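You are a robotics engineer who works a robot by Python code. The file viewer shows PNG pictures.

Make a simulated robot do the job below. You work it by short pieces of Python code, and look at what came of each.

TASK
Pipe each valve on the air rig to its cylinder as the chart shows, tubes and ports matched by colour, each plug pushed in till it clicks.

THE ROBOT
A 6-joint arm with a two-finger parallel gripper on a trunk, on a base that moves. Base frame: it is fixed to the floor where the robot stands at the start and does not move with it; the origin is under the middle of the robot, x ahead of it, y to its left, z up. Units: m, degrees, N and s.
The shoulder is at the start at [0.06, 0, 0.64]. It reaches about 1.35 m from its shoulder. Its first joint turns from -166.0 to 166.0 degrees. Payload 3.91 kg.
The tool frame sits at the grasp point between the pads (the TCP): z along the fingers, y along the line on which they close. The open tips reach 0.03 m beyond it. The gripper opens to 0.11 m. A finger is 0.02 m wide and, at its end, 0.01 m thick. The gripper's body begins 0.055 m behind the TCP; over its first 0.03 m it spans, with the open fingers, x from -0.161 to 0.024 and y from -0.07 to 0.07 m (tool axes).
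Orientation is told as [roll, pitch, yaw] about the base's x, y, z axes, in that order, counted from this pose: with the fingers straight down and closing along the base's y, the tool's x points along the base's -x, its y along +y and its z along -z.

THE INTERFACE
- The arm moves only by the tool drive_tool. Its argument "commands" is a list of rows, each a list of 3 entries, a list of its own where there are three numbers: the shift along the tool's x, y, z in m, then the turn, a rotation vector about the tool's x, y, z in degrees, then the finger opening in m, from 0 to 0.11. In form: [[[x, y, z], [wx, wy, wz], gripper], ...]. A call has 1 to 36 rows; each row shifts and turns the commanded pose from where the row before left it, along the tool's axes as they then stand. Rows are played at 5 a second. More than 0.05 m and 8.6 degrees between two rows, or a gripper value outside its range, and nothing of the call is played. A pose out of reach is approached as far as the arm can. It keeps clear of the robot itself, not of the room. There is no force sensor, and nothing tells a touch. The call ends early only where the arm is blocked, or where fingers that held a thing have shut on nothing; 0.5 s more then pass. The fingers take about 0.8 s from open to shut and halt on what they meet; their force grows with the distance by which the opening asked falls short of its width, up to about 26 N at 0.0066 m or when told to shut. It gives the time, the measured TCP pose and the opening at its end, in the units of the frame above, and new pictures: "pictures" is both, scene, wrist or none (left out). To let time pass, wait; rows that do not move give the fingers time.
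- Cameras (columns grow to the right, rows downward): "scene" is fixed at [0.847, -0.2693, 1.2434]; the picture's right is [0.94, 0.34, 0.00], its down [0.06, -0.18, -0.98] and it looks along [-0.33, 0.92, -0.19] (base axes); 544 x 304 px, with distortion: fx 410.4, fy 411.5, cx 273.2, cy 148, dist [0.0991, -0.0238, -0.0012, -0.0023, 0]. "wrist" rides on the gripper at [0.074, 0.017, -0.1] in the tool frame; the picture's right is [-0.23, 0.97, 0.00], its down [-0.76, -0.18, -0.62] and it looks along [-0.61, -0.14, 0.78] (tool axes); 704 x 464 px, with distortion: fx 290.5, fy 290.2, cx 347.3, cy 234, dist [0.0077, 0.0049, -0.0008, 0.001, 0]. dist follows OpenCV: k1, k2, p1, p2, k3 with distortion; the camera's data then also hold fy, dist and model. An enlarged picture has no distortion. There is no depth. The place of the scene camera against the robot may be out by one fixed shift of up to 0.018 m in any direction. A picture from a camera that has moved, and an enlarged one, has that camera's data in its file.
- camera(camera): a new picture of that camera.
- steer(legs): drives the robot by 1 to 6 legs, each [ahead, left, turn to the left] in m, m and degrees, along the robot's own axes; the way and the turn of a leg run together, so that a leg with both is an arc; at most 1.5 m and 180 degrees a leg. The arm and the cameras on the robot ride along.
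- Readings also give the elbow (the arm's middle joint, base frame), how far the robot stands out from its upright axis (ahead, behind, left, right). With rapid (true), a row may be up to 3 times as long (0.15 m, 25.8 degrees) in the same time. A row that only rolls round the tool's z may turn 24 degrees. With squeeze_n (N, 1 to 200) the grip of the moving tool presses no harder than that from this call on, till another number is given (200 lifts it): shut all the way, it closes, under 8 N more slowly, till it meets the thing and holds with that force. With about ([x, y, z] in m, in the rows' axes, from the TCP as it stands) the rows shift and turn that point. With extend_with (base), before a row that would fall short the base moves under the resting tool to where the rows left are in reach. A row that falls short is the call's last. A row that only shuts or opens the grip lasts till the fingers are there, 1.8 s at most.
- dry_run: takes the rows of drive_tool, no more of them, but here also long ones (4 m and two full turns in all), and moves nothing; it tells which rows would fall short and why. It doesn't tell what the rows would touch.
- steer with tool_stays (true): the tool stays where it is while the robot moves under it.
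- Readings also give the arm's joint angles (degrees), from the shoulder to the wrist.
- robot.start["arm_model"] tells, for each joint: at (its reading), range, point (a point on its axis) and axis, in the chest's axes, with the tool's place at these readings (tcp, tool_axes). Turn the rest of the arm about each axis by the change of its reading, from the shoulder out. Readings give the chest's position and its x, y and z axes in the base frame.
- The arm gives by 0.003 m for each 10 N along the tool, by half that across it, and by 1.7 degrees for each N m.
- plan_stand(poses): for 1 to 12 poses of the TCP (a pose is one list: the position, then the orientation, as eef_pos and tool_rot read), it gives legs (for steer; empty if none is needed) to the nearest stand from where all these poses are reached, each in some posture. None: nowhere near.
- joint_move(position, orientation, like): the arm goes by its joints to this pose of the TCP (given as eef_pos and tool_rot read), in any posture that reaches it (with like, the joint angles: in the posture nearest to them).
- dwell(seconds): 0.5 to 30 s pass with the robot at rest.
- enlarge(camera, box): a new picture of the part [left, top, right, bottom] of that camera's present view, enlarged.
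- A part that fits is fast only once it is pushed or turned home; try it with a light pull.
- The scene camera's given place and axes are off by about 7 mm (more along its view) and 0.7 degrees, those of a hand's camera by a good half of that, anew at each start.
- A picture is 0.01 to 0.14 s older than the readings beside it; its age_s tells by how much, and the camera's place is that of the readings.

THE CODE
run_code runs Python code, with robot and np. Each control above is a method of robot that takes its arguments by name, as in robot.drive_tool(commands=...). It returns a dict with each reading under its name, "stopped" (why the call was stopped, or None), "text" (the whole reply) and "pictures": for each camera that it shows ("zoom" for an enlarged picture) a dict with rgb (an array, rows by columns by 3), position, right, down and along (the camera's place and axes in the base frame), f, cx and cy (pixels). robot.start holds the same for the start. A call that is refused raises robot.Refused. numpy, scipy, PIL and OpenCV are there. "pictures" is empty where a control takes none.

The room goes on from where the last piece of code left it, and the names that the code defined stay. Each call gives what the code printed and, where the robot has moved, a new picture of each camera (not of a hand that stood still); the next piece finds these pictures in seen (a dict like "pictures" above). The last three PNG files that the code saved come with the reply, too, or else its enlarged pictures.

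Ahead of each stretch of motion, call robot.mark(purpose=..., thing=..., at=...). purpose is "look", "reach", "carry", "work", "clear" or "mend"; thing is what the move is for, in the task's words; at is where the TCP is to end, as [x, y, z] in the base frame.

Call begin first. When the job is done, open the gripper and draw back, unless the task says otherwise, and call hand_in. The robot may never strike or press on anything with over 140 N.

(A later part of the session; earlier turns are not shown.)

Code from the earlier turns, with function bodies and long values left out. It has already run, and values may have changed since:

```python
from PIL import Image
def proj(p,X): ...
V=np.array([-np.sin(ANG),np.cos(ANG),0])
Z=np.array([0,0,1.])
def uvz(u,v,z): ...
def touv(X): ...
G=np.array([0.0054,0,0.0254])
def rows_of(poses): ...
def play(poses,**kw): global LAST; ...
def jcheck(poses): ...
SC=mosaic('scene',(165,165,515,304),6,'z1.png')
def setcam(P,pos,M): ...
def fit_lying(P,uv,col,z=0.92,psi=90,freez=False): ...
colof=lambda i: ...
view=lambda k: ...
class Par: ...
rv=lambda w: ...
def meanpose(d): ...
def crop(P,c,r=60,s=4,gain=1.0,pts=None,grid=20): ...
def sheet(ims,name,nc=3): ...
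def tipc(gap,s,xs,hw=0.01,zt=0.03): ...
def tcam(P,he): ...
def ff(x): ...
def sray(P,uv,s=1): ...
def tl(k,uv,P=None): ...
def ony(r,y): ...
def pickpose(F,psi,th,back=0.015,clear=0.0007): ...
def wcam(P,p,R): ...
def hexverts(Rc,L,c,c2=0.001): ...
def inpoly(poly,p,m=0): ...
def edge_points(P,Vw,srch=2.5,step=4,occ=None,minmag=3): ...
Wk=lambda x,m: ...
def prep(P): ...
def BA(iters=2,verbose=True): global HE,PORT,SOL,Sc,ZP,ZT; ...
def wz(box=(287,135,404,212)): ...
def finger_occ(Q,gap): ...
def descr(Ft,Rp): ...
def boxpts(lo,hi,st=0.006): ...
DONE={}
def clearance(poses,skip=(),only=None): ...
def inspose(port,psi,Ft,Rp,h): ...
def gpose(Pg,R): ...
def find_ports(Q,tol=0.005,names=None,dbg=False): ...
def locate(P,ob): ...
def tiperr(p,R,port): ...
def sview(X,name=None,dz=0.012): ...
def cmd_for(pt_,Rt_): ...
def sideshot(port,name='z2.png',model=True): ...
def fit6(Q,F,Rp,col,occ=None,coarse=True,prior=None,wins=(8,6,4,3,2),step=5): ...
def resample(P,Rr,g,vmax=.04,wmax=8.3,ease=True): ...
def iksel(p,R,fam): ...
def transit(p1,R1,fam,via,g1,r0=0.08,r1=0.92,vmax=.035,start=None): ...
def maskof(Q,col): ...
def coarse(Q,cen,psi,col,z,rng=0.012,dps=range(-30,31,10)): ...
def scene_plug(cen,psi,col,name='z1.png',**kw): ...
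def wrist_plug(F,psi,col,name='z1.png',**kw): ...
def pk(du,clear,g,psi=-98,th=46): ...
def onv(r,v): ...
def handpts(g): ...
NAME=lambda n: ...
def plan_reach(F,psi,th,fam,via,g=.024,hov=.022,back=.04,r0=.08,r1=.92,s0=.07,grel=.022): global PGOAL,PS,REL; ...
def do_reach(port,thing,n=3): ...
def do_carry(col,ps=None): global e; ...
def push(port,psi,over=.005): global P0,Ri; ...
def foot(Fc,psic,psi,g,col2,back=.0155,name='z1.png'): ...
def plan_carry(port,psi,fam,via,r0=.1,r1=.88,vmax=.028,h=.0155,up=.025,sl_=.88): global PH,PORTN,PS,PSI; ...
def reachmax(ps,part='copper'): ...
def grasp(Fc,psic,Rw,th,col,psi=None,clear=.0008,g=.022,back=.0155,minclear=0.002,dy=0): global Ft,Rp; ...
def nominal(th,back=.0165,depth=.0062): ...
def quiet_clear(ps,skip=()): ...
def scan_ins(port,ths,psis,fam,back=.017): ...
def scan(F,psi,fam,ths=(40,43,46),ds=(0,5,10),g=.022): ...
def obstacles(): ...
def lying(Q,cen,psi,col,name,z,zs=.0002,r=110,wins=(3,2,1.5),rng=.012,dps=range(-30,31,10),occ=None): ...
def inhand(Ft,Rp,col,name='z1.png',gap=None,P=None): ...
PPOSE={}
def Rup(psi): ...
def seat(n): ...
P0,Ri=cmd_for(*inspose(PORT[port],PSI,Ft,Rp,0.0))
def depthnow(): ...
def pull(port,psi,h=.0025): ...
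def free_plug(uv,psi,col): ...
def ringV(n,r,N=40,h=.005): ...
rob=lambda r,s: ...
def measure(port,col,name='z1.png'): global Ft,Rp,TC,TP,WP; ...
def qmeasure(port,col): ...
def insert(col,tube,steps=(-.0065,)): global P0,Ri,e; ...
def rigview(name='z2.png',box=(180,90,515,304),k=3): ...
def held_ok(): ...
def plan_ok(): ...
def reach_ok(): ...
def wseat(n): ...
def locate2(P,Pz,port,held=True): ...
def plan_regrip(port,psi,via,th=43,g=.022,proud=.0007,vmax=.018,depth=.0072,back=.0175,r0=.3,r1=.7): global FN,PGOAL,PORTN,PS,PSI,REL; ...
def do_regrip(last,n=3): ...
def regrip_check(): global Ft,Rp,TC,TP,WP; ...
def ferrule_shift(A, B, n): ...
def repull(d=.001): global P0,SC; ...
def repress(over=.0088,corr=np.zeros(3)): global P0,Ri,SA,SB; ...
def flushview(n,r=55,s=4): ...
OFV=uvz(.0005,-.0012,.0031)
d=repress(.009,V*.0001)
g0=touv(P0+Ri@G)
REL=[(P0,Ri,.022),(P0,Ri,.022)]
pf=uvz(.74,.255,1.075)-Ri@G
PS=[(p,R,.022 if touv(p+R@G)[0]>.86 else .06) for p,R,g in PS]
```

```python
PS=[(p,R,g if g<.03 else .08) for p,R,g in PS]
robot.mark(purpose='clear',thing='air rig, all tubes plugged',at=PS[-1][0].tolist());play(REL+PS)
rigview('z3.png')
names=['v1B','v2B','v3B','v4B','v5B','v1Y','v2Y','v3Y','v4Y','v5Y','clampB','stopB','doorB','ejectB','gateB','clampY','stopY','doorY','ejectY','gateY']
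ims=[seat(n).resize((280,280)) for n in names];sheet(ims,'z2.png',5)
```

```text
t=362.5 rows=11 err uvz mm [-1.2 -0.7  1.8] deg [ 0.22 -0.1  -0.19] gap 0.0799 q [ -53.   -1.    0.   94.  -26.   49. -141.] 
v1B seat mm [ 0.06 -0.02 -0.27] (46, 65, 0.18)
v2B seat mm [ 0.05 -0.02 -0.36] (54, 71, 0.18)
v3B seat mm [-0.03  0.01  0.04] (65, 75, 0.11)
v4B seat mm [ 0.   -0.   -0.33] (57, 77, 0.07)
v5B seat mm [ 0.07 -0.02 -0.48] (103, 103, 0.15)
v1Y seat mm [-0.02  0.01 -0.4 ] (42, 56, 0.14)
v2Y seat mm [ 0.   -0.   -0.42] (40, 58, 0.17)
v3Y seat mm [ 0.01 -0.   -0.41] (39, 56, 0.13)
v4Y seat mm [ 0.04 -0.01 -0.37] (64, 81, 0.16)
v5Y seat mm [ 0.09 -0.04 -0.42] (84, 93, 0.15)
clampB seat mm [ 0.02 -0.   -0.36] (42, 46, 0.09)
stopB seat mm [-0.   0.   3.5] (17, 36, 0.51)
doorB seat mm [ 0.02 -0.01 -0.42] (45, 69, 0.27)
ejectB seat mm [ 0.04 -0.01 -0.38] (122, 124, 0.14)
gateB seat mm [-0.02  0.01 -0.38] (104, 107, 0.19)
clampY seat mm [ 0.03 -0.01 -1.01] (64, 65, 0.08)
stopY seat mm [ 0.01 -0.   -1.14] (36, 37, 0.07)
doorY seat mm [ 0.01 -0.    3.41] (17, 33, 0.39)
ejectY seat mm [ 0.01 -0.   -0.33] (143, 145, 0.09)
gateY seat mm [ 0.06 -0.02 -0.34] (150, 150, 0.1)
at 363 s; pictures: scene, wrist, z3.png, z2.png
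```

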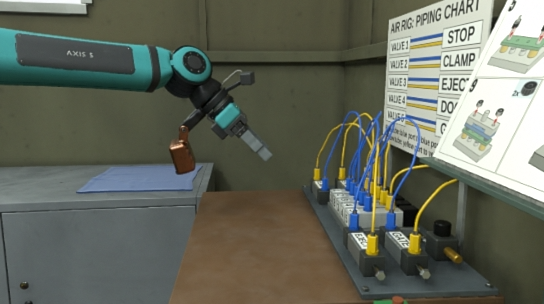

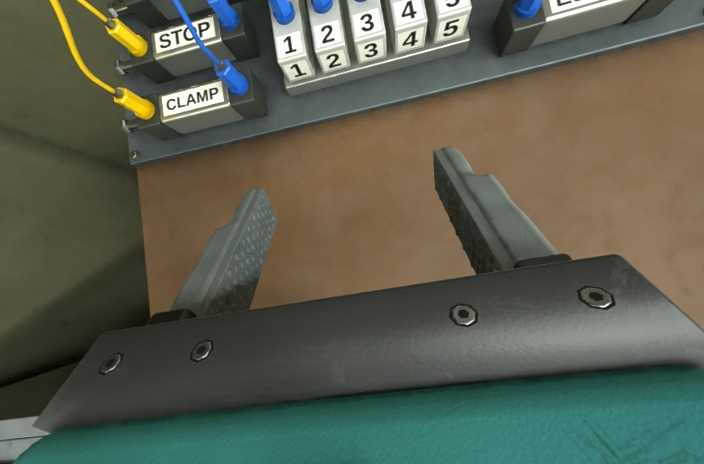

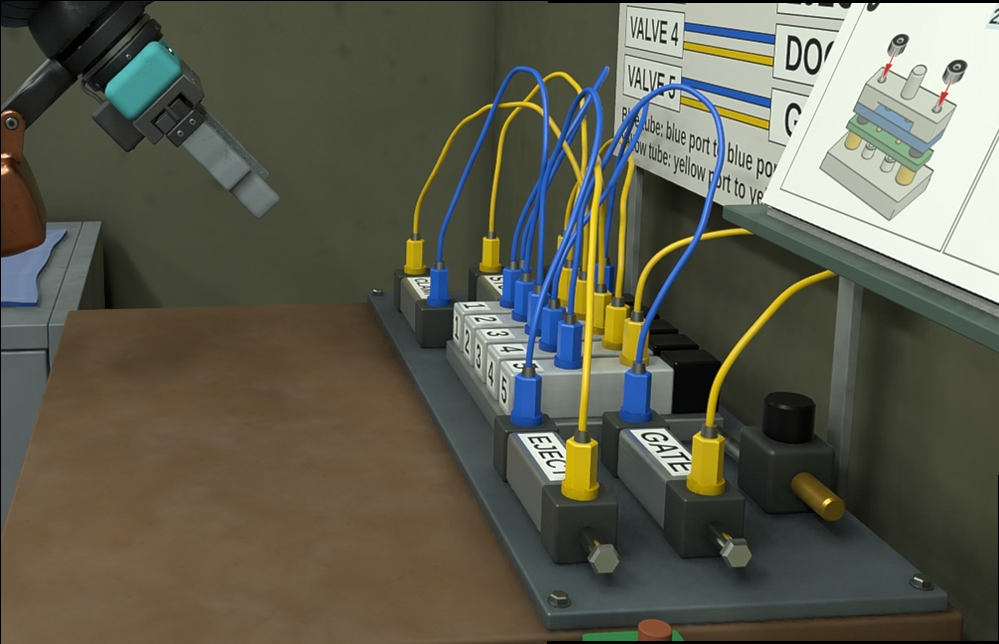

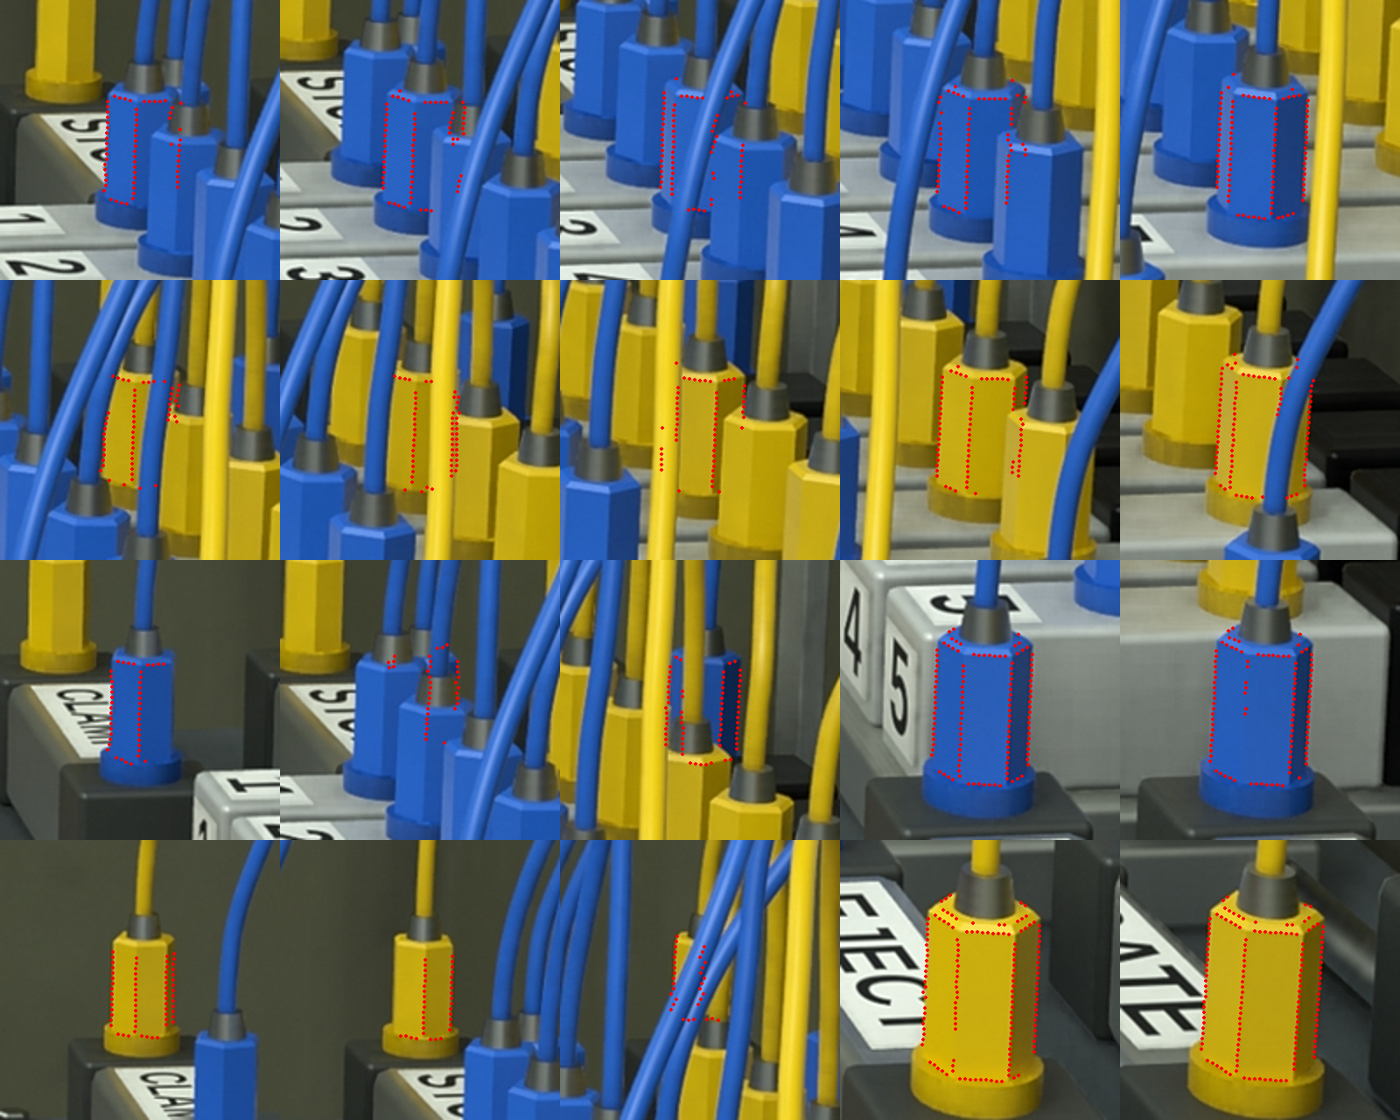

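```python
PPOSE.pop('stopB',None);PPOSE.pop('doorY',None)
sheet([flushview(n,r=52,s=4) for n in ['v3B','v4B','v2B','stopB','doorY','v1B']],'z2.png',3)
r=robot.enlarge(camera='wrist',box=[190,0,390,110]);Image.fromarray(r['pictures']['zoom']['rgb']).save('z1.png')
```

```text
v3B ferrule top mm [30.64 30.64]
v4B ferrule top mm [29.92 29.92]
v2B ferrule top mm [29.7 29.7]
stopB ferrule top mm [29.82 29.82]
doorY ferrule top mm [29.77 29.77]
v1B ferrule top mm [30.02 30.02]
at 363 s; pictures: z2.png, z1.png
```

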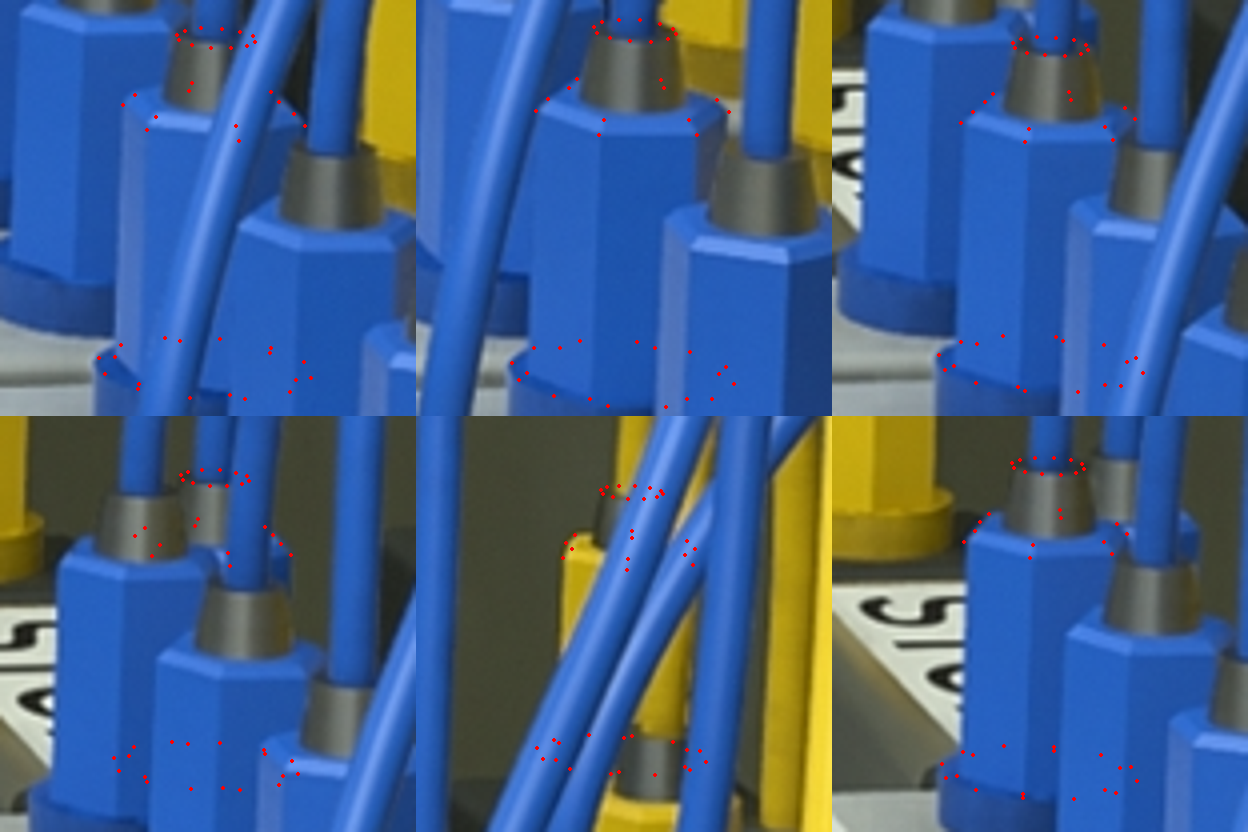

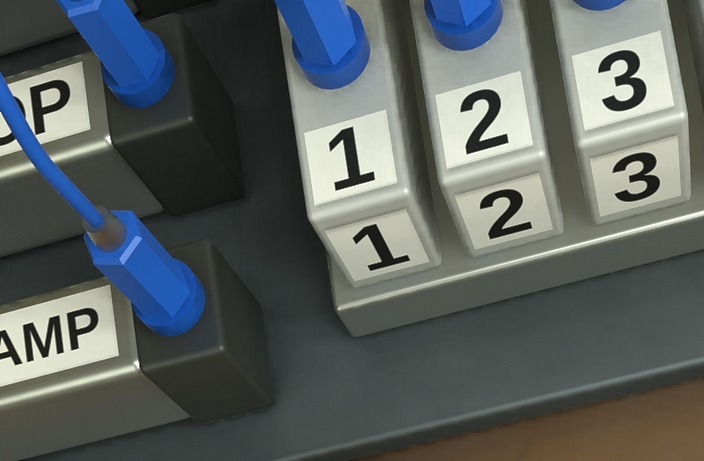

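```python
PORTN,PSI='v3B',-1;FN=nominal(43.5,.0175,.0072);OFV=uvz(.0005,-.0008,.0030)
p,R=inspose(PORT[PORTN]-OFV,PSI,*FN,.0004-.0011);PGOAL=p
PS=transit(p,R,-1,[(.55,.855,.228,1.032),(.85,.912,.2255,1.009)],.022,r0=.05,r1=.5,vmax=np.interp(np.linspace(0,1,240),[0,.65,.85,1],[.032,.032,.018,.014]))
PS=[(a,b,.022) for a,b,c in PS]
for a,b,c in PS: print(np.round(touv(a+OFV+b@G),4),c,quiet_clear([(a+OFV,b,c)]))
if jcheck(PS) and clearance([(a+OFV,b,c) for a,b,c in PS])>.0022:
    robot.mark(purpose='mend',thing='plug in '+NAME(PORTN)+' stands slightly proud; press it fully home',at=p.tolist());play(PS)
    e=regrip_check()
```

```text
[0.7546 0.2495 1.0729] 0.022 
[0.783  0.2408 1.0626] 0.022 
[0.8116 0.2336 1.0519] 0.022 
[0.8406 0.2286 1.0408] 0.022 
[0.8699 0.2263 1.0297] 0.022 
[0.8964 0.2252 1.02  ] 0.022 
[0.9144 0.2247 1.0107] 0.022 finger:10(v3B)
[0.9267 0.2244 1.0005] 0.022 finger:3(v3B)
[0.9315 0.2244 0.9952] 0.022 finger:3(v3B)
joints ok [ -52.    1.    0.   83.  -25.   41. -148.] [ -45.   16.    0.   94.  -21.   48. -142.] max step [2. 3. 0. 2. 1. 1. 2.]
clear mm: {'finger': (2.9, 'v3B', 7), 'body': (68.8, 'v2B', 8), 'copper': (34.2, 'table', 8), 'cam': (124.5, 'v4B', 8), 'wrist': (114.3, 'valves', 8)}
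t=364.9 rows=9 err uvz mm [-0.5  0.8  3.3] deg [ 0.14 -0.5   0.04] gap 0.0219 q [ -45.   16.    0.   83.  -22.   41. -148.] 
inl [1137] of 1711 {'v5Y': (152, 0.39), 'gateB': (170, 0.19), 'v5B': (139, 0.86), 'v4Y': (81, 0.47), 'doorY': (38, 0.45), 'v4B': (113, 0.29), 'doorB': (75, 0.21), 'v1Y': (84, 0.33), 'stopY': (45, 0.08), 'stopB': (93, 0.25), 'v1B': (122, 0.35), 'clampY': (31, 0.35), 'v2Y': (85, 0.16), 'clampB': (87, 0.1), 'v2B': (49, 0.48), 'v3Y': (118, 0.11), 'ejectB': (135, 0.45), 'v3B': (94, 0.21)} rim 0 0.0 | vs cmd [ 0.1 -0.9  3.2]
tip-port mm [ -0.22  -0.04 -12.41] tilt [0.29 0.15]
at 365 s; pictures: scene, wrist, z1.png, z2.png
```

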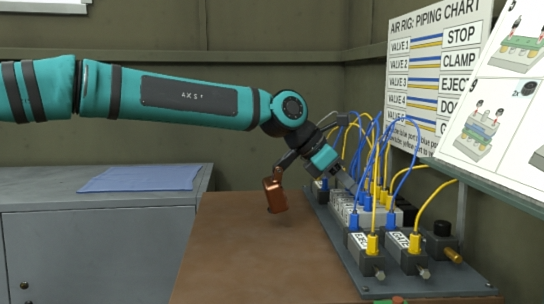

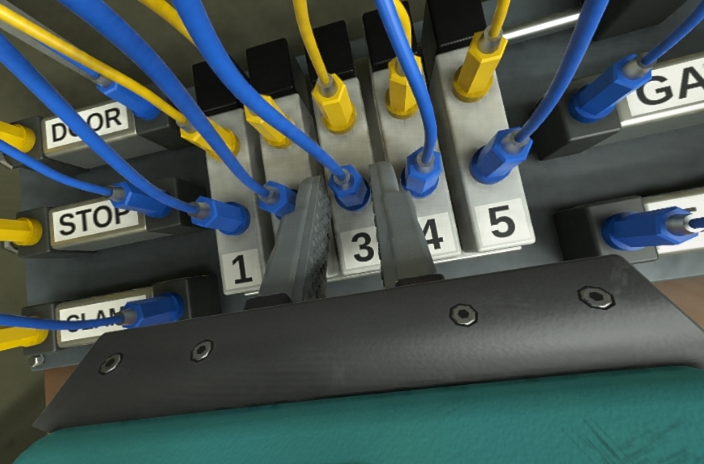

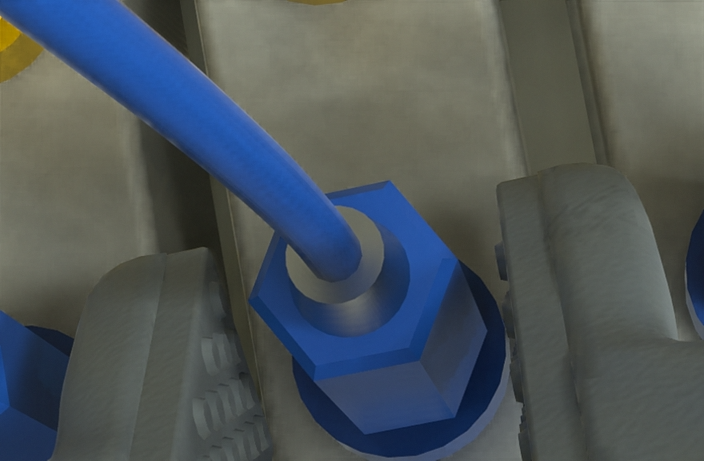

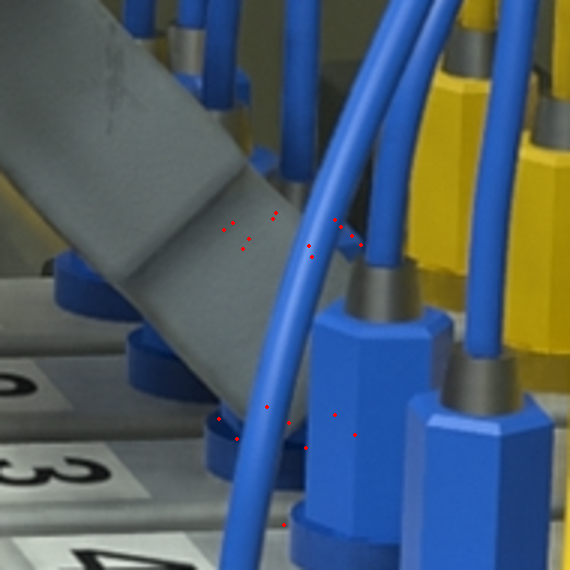

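```python
d=repress(.0088)
repull(.0007)
P0=P0-Z*.0005
robot.mark(purpose='clear',thing='plug in '+NAME(PORTN),at=(uvz(.74,.228,1.075)-Ri@G).tolist())
play([(P0,Ri,0),(P0,Ri,.022)])
SD=sview(PORT[PORTN]);c=proj(SA,PORT[PORTN]+Z*.026)[0];sheet([crop(Q,c,25,7,1,None,grid=10) for Q in (SA,SB,SC,SD)],'z2.png',4)
```

```text
t=366.1 rows=3 err uvz mm [-3.4 -1.3 11.1] deg [ 0.2  -1.    0.01] gap 0.0144 q [ -45.   16.    0.   84.  -22.   40. -148.] 
ferrule top mm [31.43 30.63]
moved mm -0.8
t=366.6 rows=1 err uvz mm [-0.3 -1.   0.8] deg [-0.  -0.2  0. ] gap 0.0144 q [ -45.   16.    0.   83.  -22.   41. -148.] 
ferrule top mm [31.43 30.86]
t=367.3 rows=2 err uvz mm [ 0.6 -0.4  3. ] deg [-0.07  0.   -0.07] gap 0.0213 q [ -45.   16.    0.   83.  -22.   42. -148.]
at 367 s; pictures: scene, wrist, z1.png, z2.png
```

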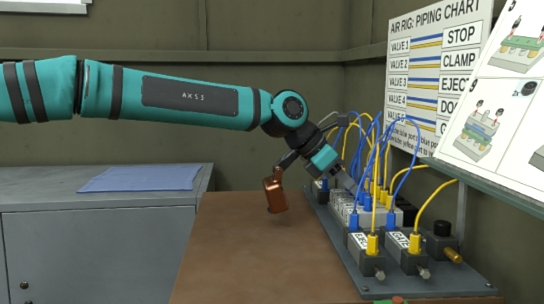

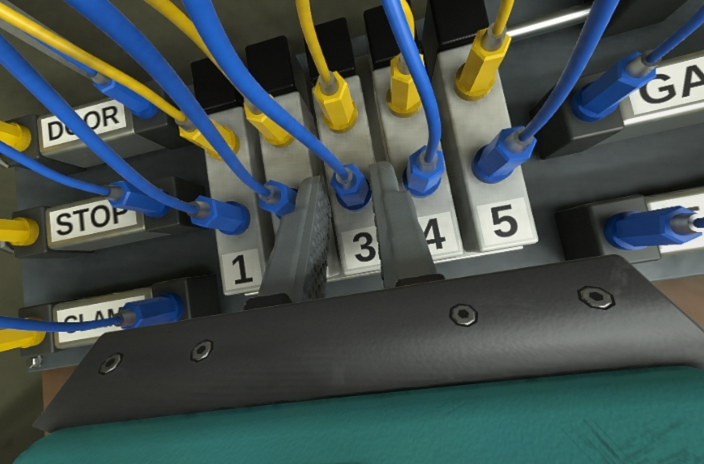

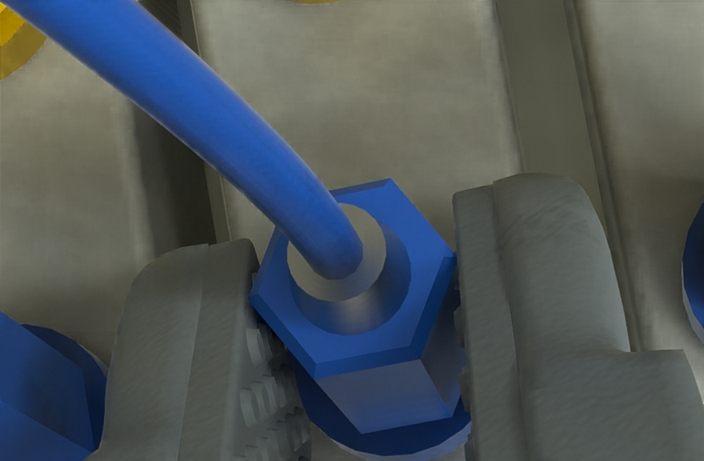

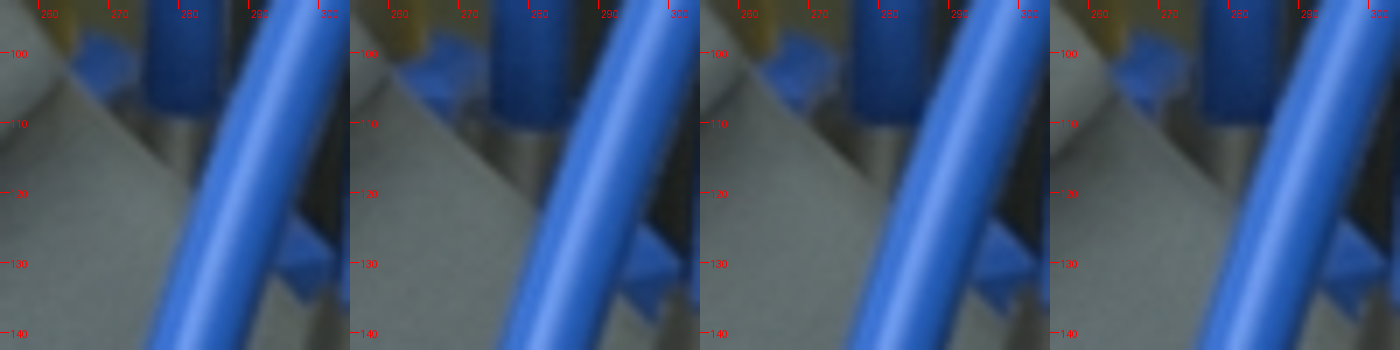

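```python
g0=touv(P0+Ri@G);zb=touv(-Ri[:,2])
PS=transit(uvz(.74,.228,1.085)-Ri@G,Ri,-1,[(.18,*(g0+zb*.038))],.022,r0=.4,r1=.9,vmax=.032)
PS=[(p,R,.022 if touv(p+R@G)[0]>.86 else .08) for p,R,g in PS]
if jcheck(PS) and clearance([(a+OFV,b,c) for a,b,c in PS])>.0022:
    play(PS)
    rigview('z3.png')
    ims=[seat(n).resize((280,280)) if n not in ('stopB','doorY') else flushview(n).resize((280,280)) for n in names];sheet(ims,'z2.png',5)
    Image.fromarray(robot.enlarge(camera='scene',box=[300,0,544,170])['pictures']['zoom']['rgb']).save('z1.png')
    print({k:[n for n in DONE if DONE[n]==k] for k in range(1,11)})
```

```text
joints ok [ -51.   -1.    0.   83.  -24.   42. -148.] [ -45.   15.    0.   95.  -21.   49. -143.] max step [1. 3. 0. 2. 1. 1. 1.]
clear mm: {'finger': (3.9, 'v3B', 0), 'body': (83.2, 'valves', 0), 'copper': (45.0, 'table', 0), 'cam': (137.1, 'v4B', 0), 'wrist': (129.0, 'valves', 0)}
t=369.5 rows=8 err uvz mm [-0.3 -1.4  1.3] deg [-0.07  0.    0.03] gap 0.08 q [ -51.   -2.    0.   94.  -25.   49. -143.] 
v1B seat mm [ 0.06 -0.02 -0.28] (45, 64, 0.18)
v2B seat mm [ 0.04 -0.01 -0.37] (55, 67, 0.2)
v3B seat mm [ 0.02 -0.   -0.43] (63, 74, 0.19)
v4B seat mm [ 0.01 -0.   -0.33] (56, 73, 0.07)
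v5B seat mm [ 0.07 -0.02 -0.49] (103, 103, 0.14)
v1Y seat mm [-0.02  0.01 -0.4 ] (41, 55, 0.13)
v2Y seat mm [ 0.03 -0.01 -0.41] (36, 58, 0.23)
v3Y seat mm [ 0.  -0.  -0.4] (38, 53, 0.13)
v4Y seat mm [ 0.04 -0.01 -0.37] (63, 80, 0.16)
v5Y seat mm [ 0.09 -0.04 -0.41] (84, 94, 0.13)
clampB seat mm [ 0.02 -0.01 -0.38] (43, 46, 0.1)
stopB ferrule top mm [29.86 29.86]
doorB seat mm [ 0.01 -0.   -0.44] (40, 52, 0.16)
ejectB seat mm [ 0.04 -0.01 -0.38] (119, 120, 0.15)
gateB seat mm [-0.02  0.01 -0.38] (117, 120, 0.17)
clampY seat mm [ 0.04 -0.01 -1.05] (63, 65, 0.08)
stopY seat mm [ 0.01 -0.   -1.15] (36, 37, 0.08)
doorY ferrule top mm [29.44 29.44]
ejectY seat mm [ 0.01 -0.   -0.33] (133, 136, 0.08)
gateY seat mm [ 0.06 -0.02 -0.34] (150, 150, 0.09)
{1: ['ejectB', 'v3B'], 2: ['ejectY', 'v3Y'], 3: ['clampB', 'v2B'], 4: ['clampY', 'v2Y'], 5: ['stopB', 'v1B'], 6: ['v1Y', 'stopY'], 7: ['v4B', 'doorB'], 8: ['v4Y', 'doorY'], 9: ['gateB', 'v5B'], 10: ['v5Y', 'gateY']}
at 369 s; pictures: scene, wrist, z3.png, z2.png, z1.png
```

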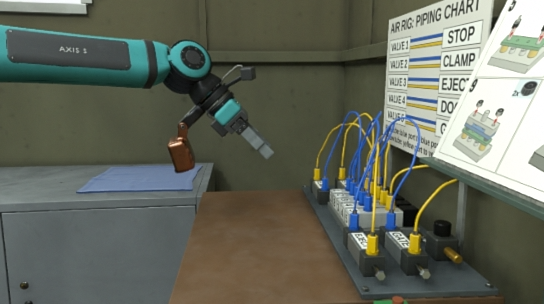

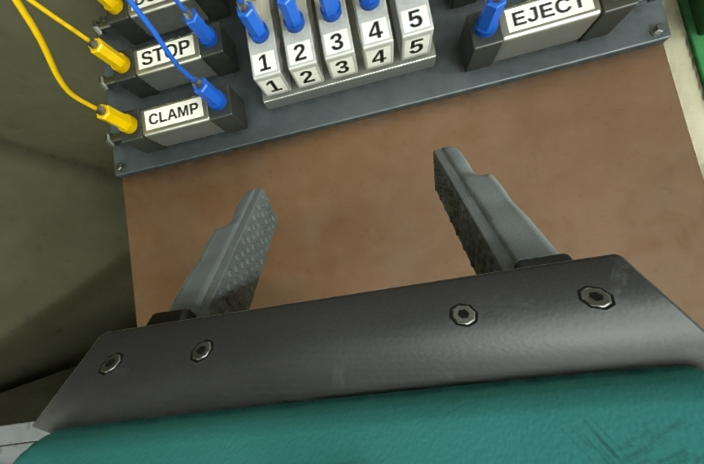

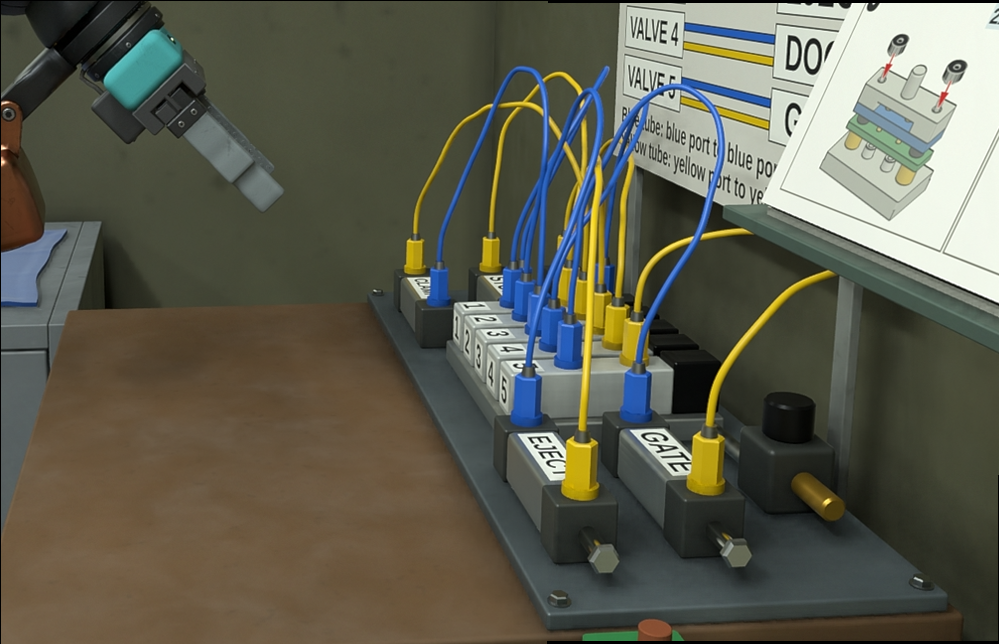

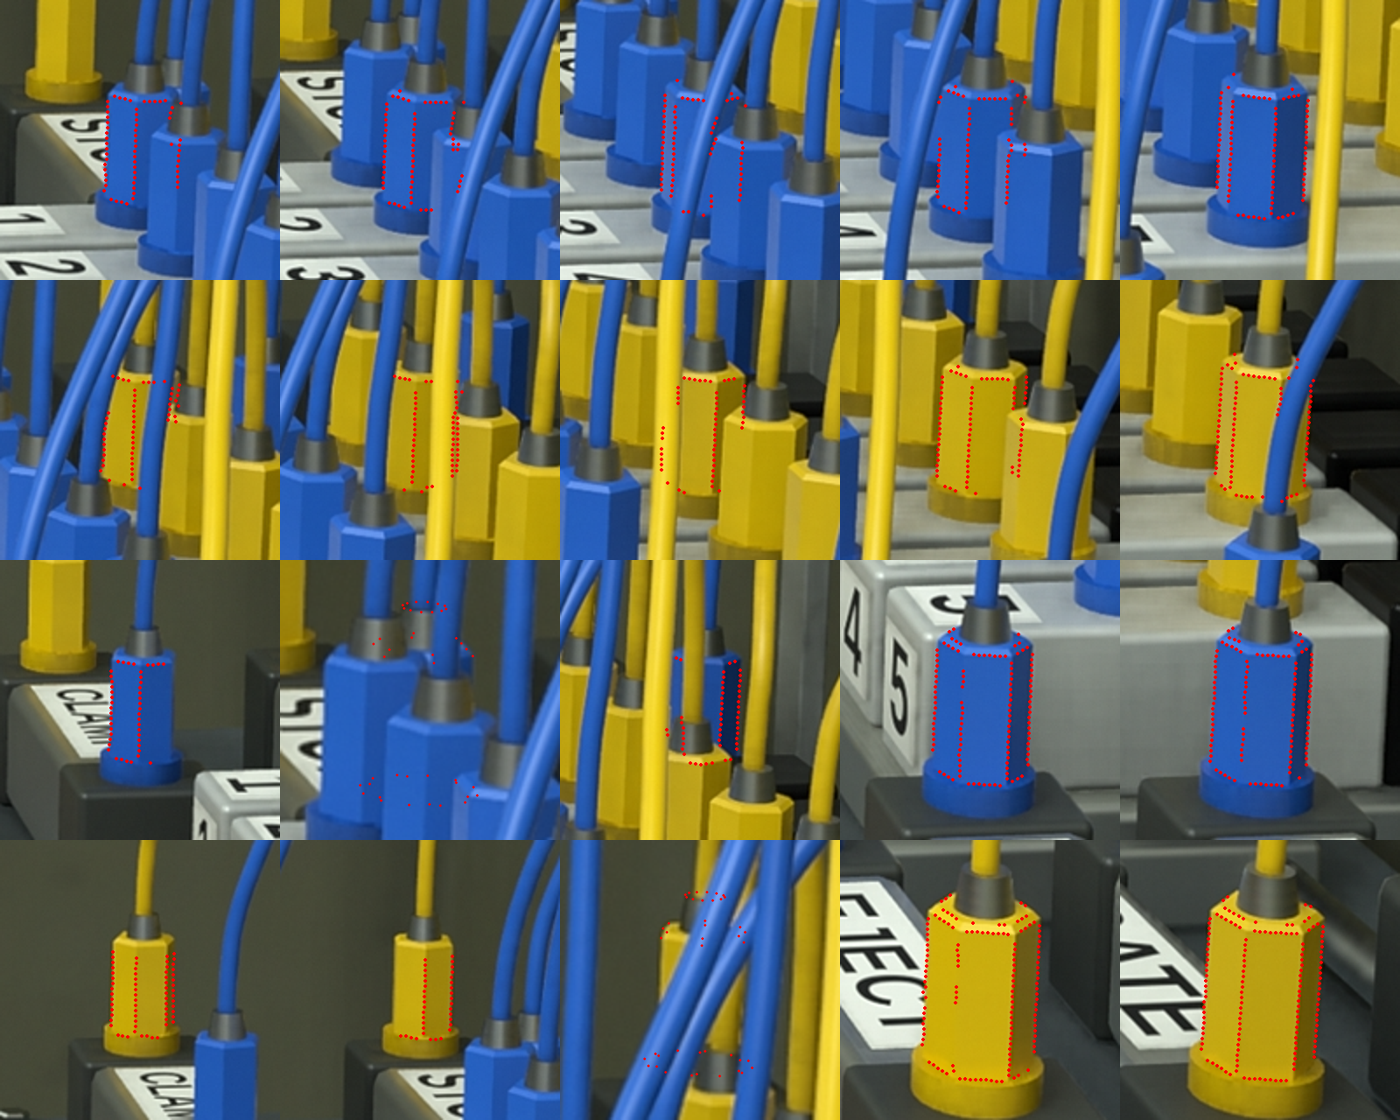

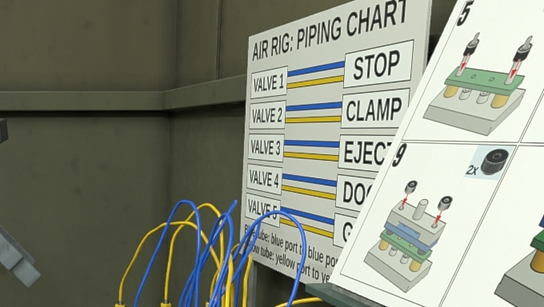

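Request:
hand_in()

```text
Handed in.
```

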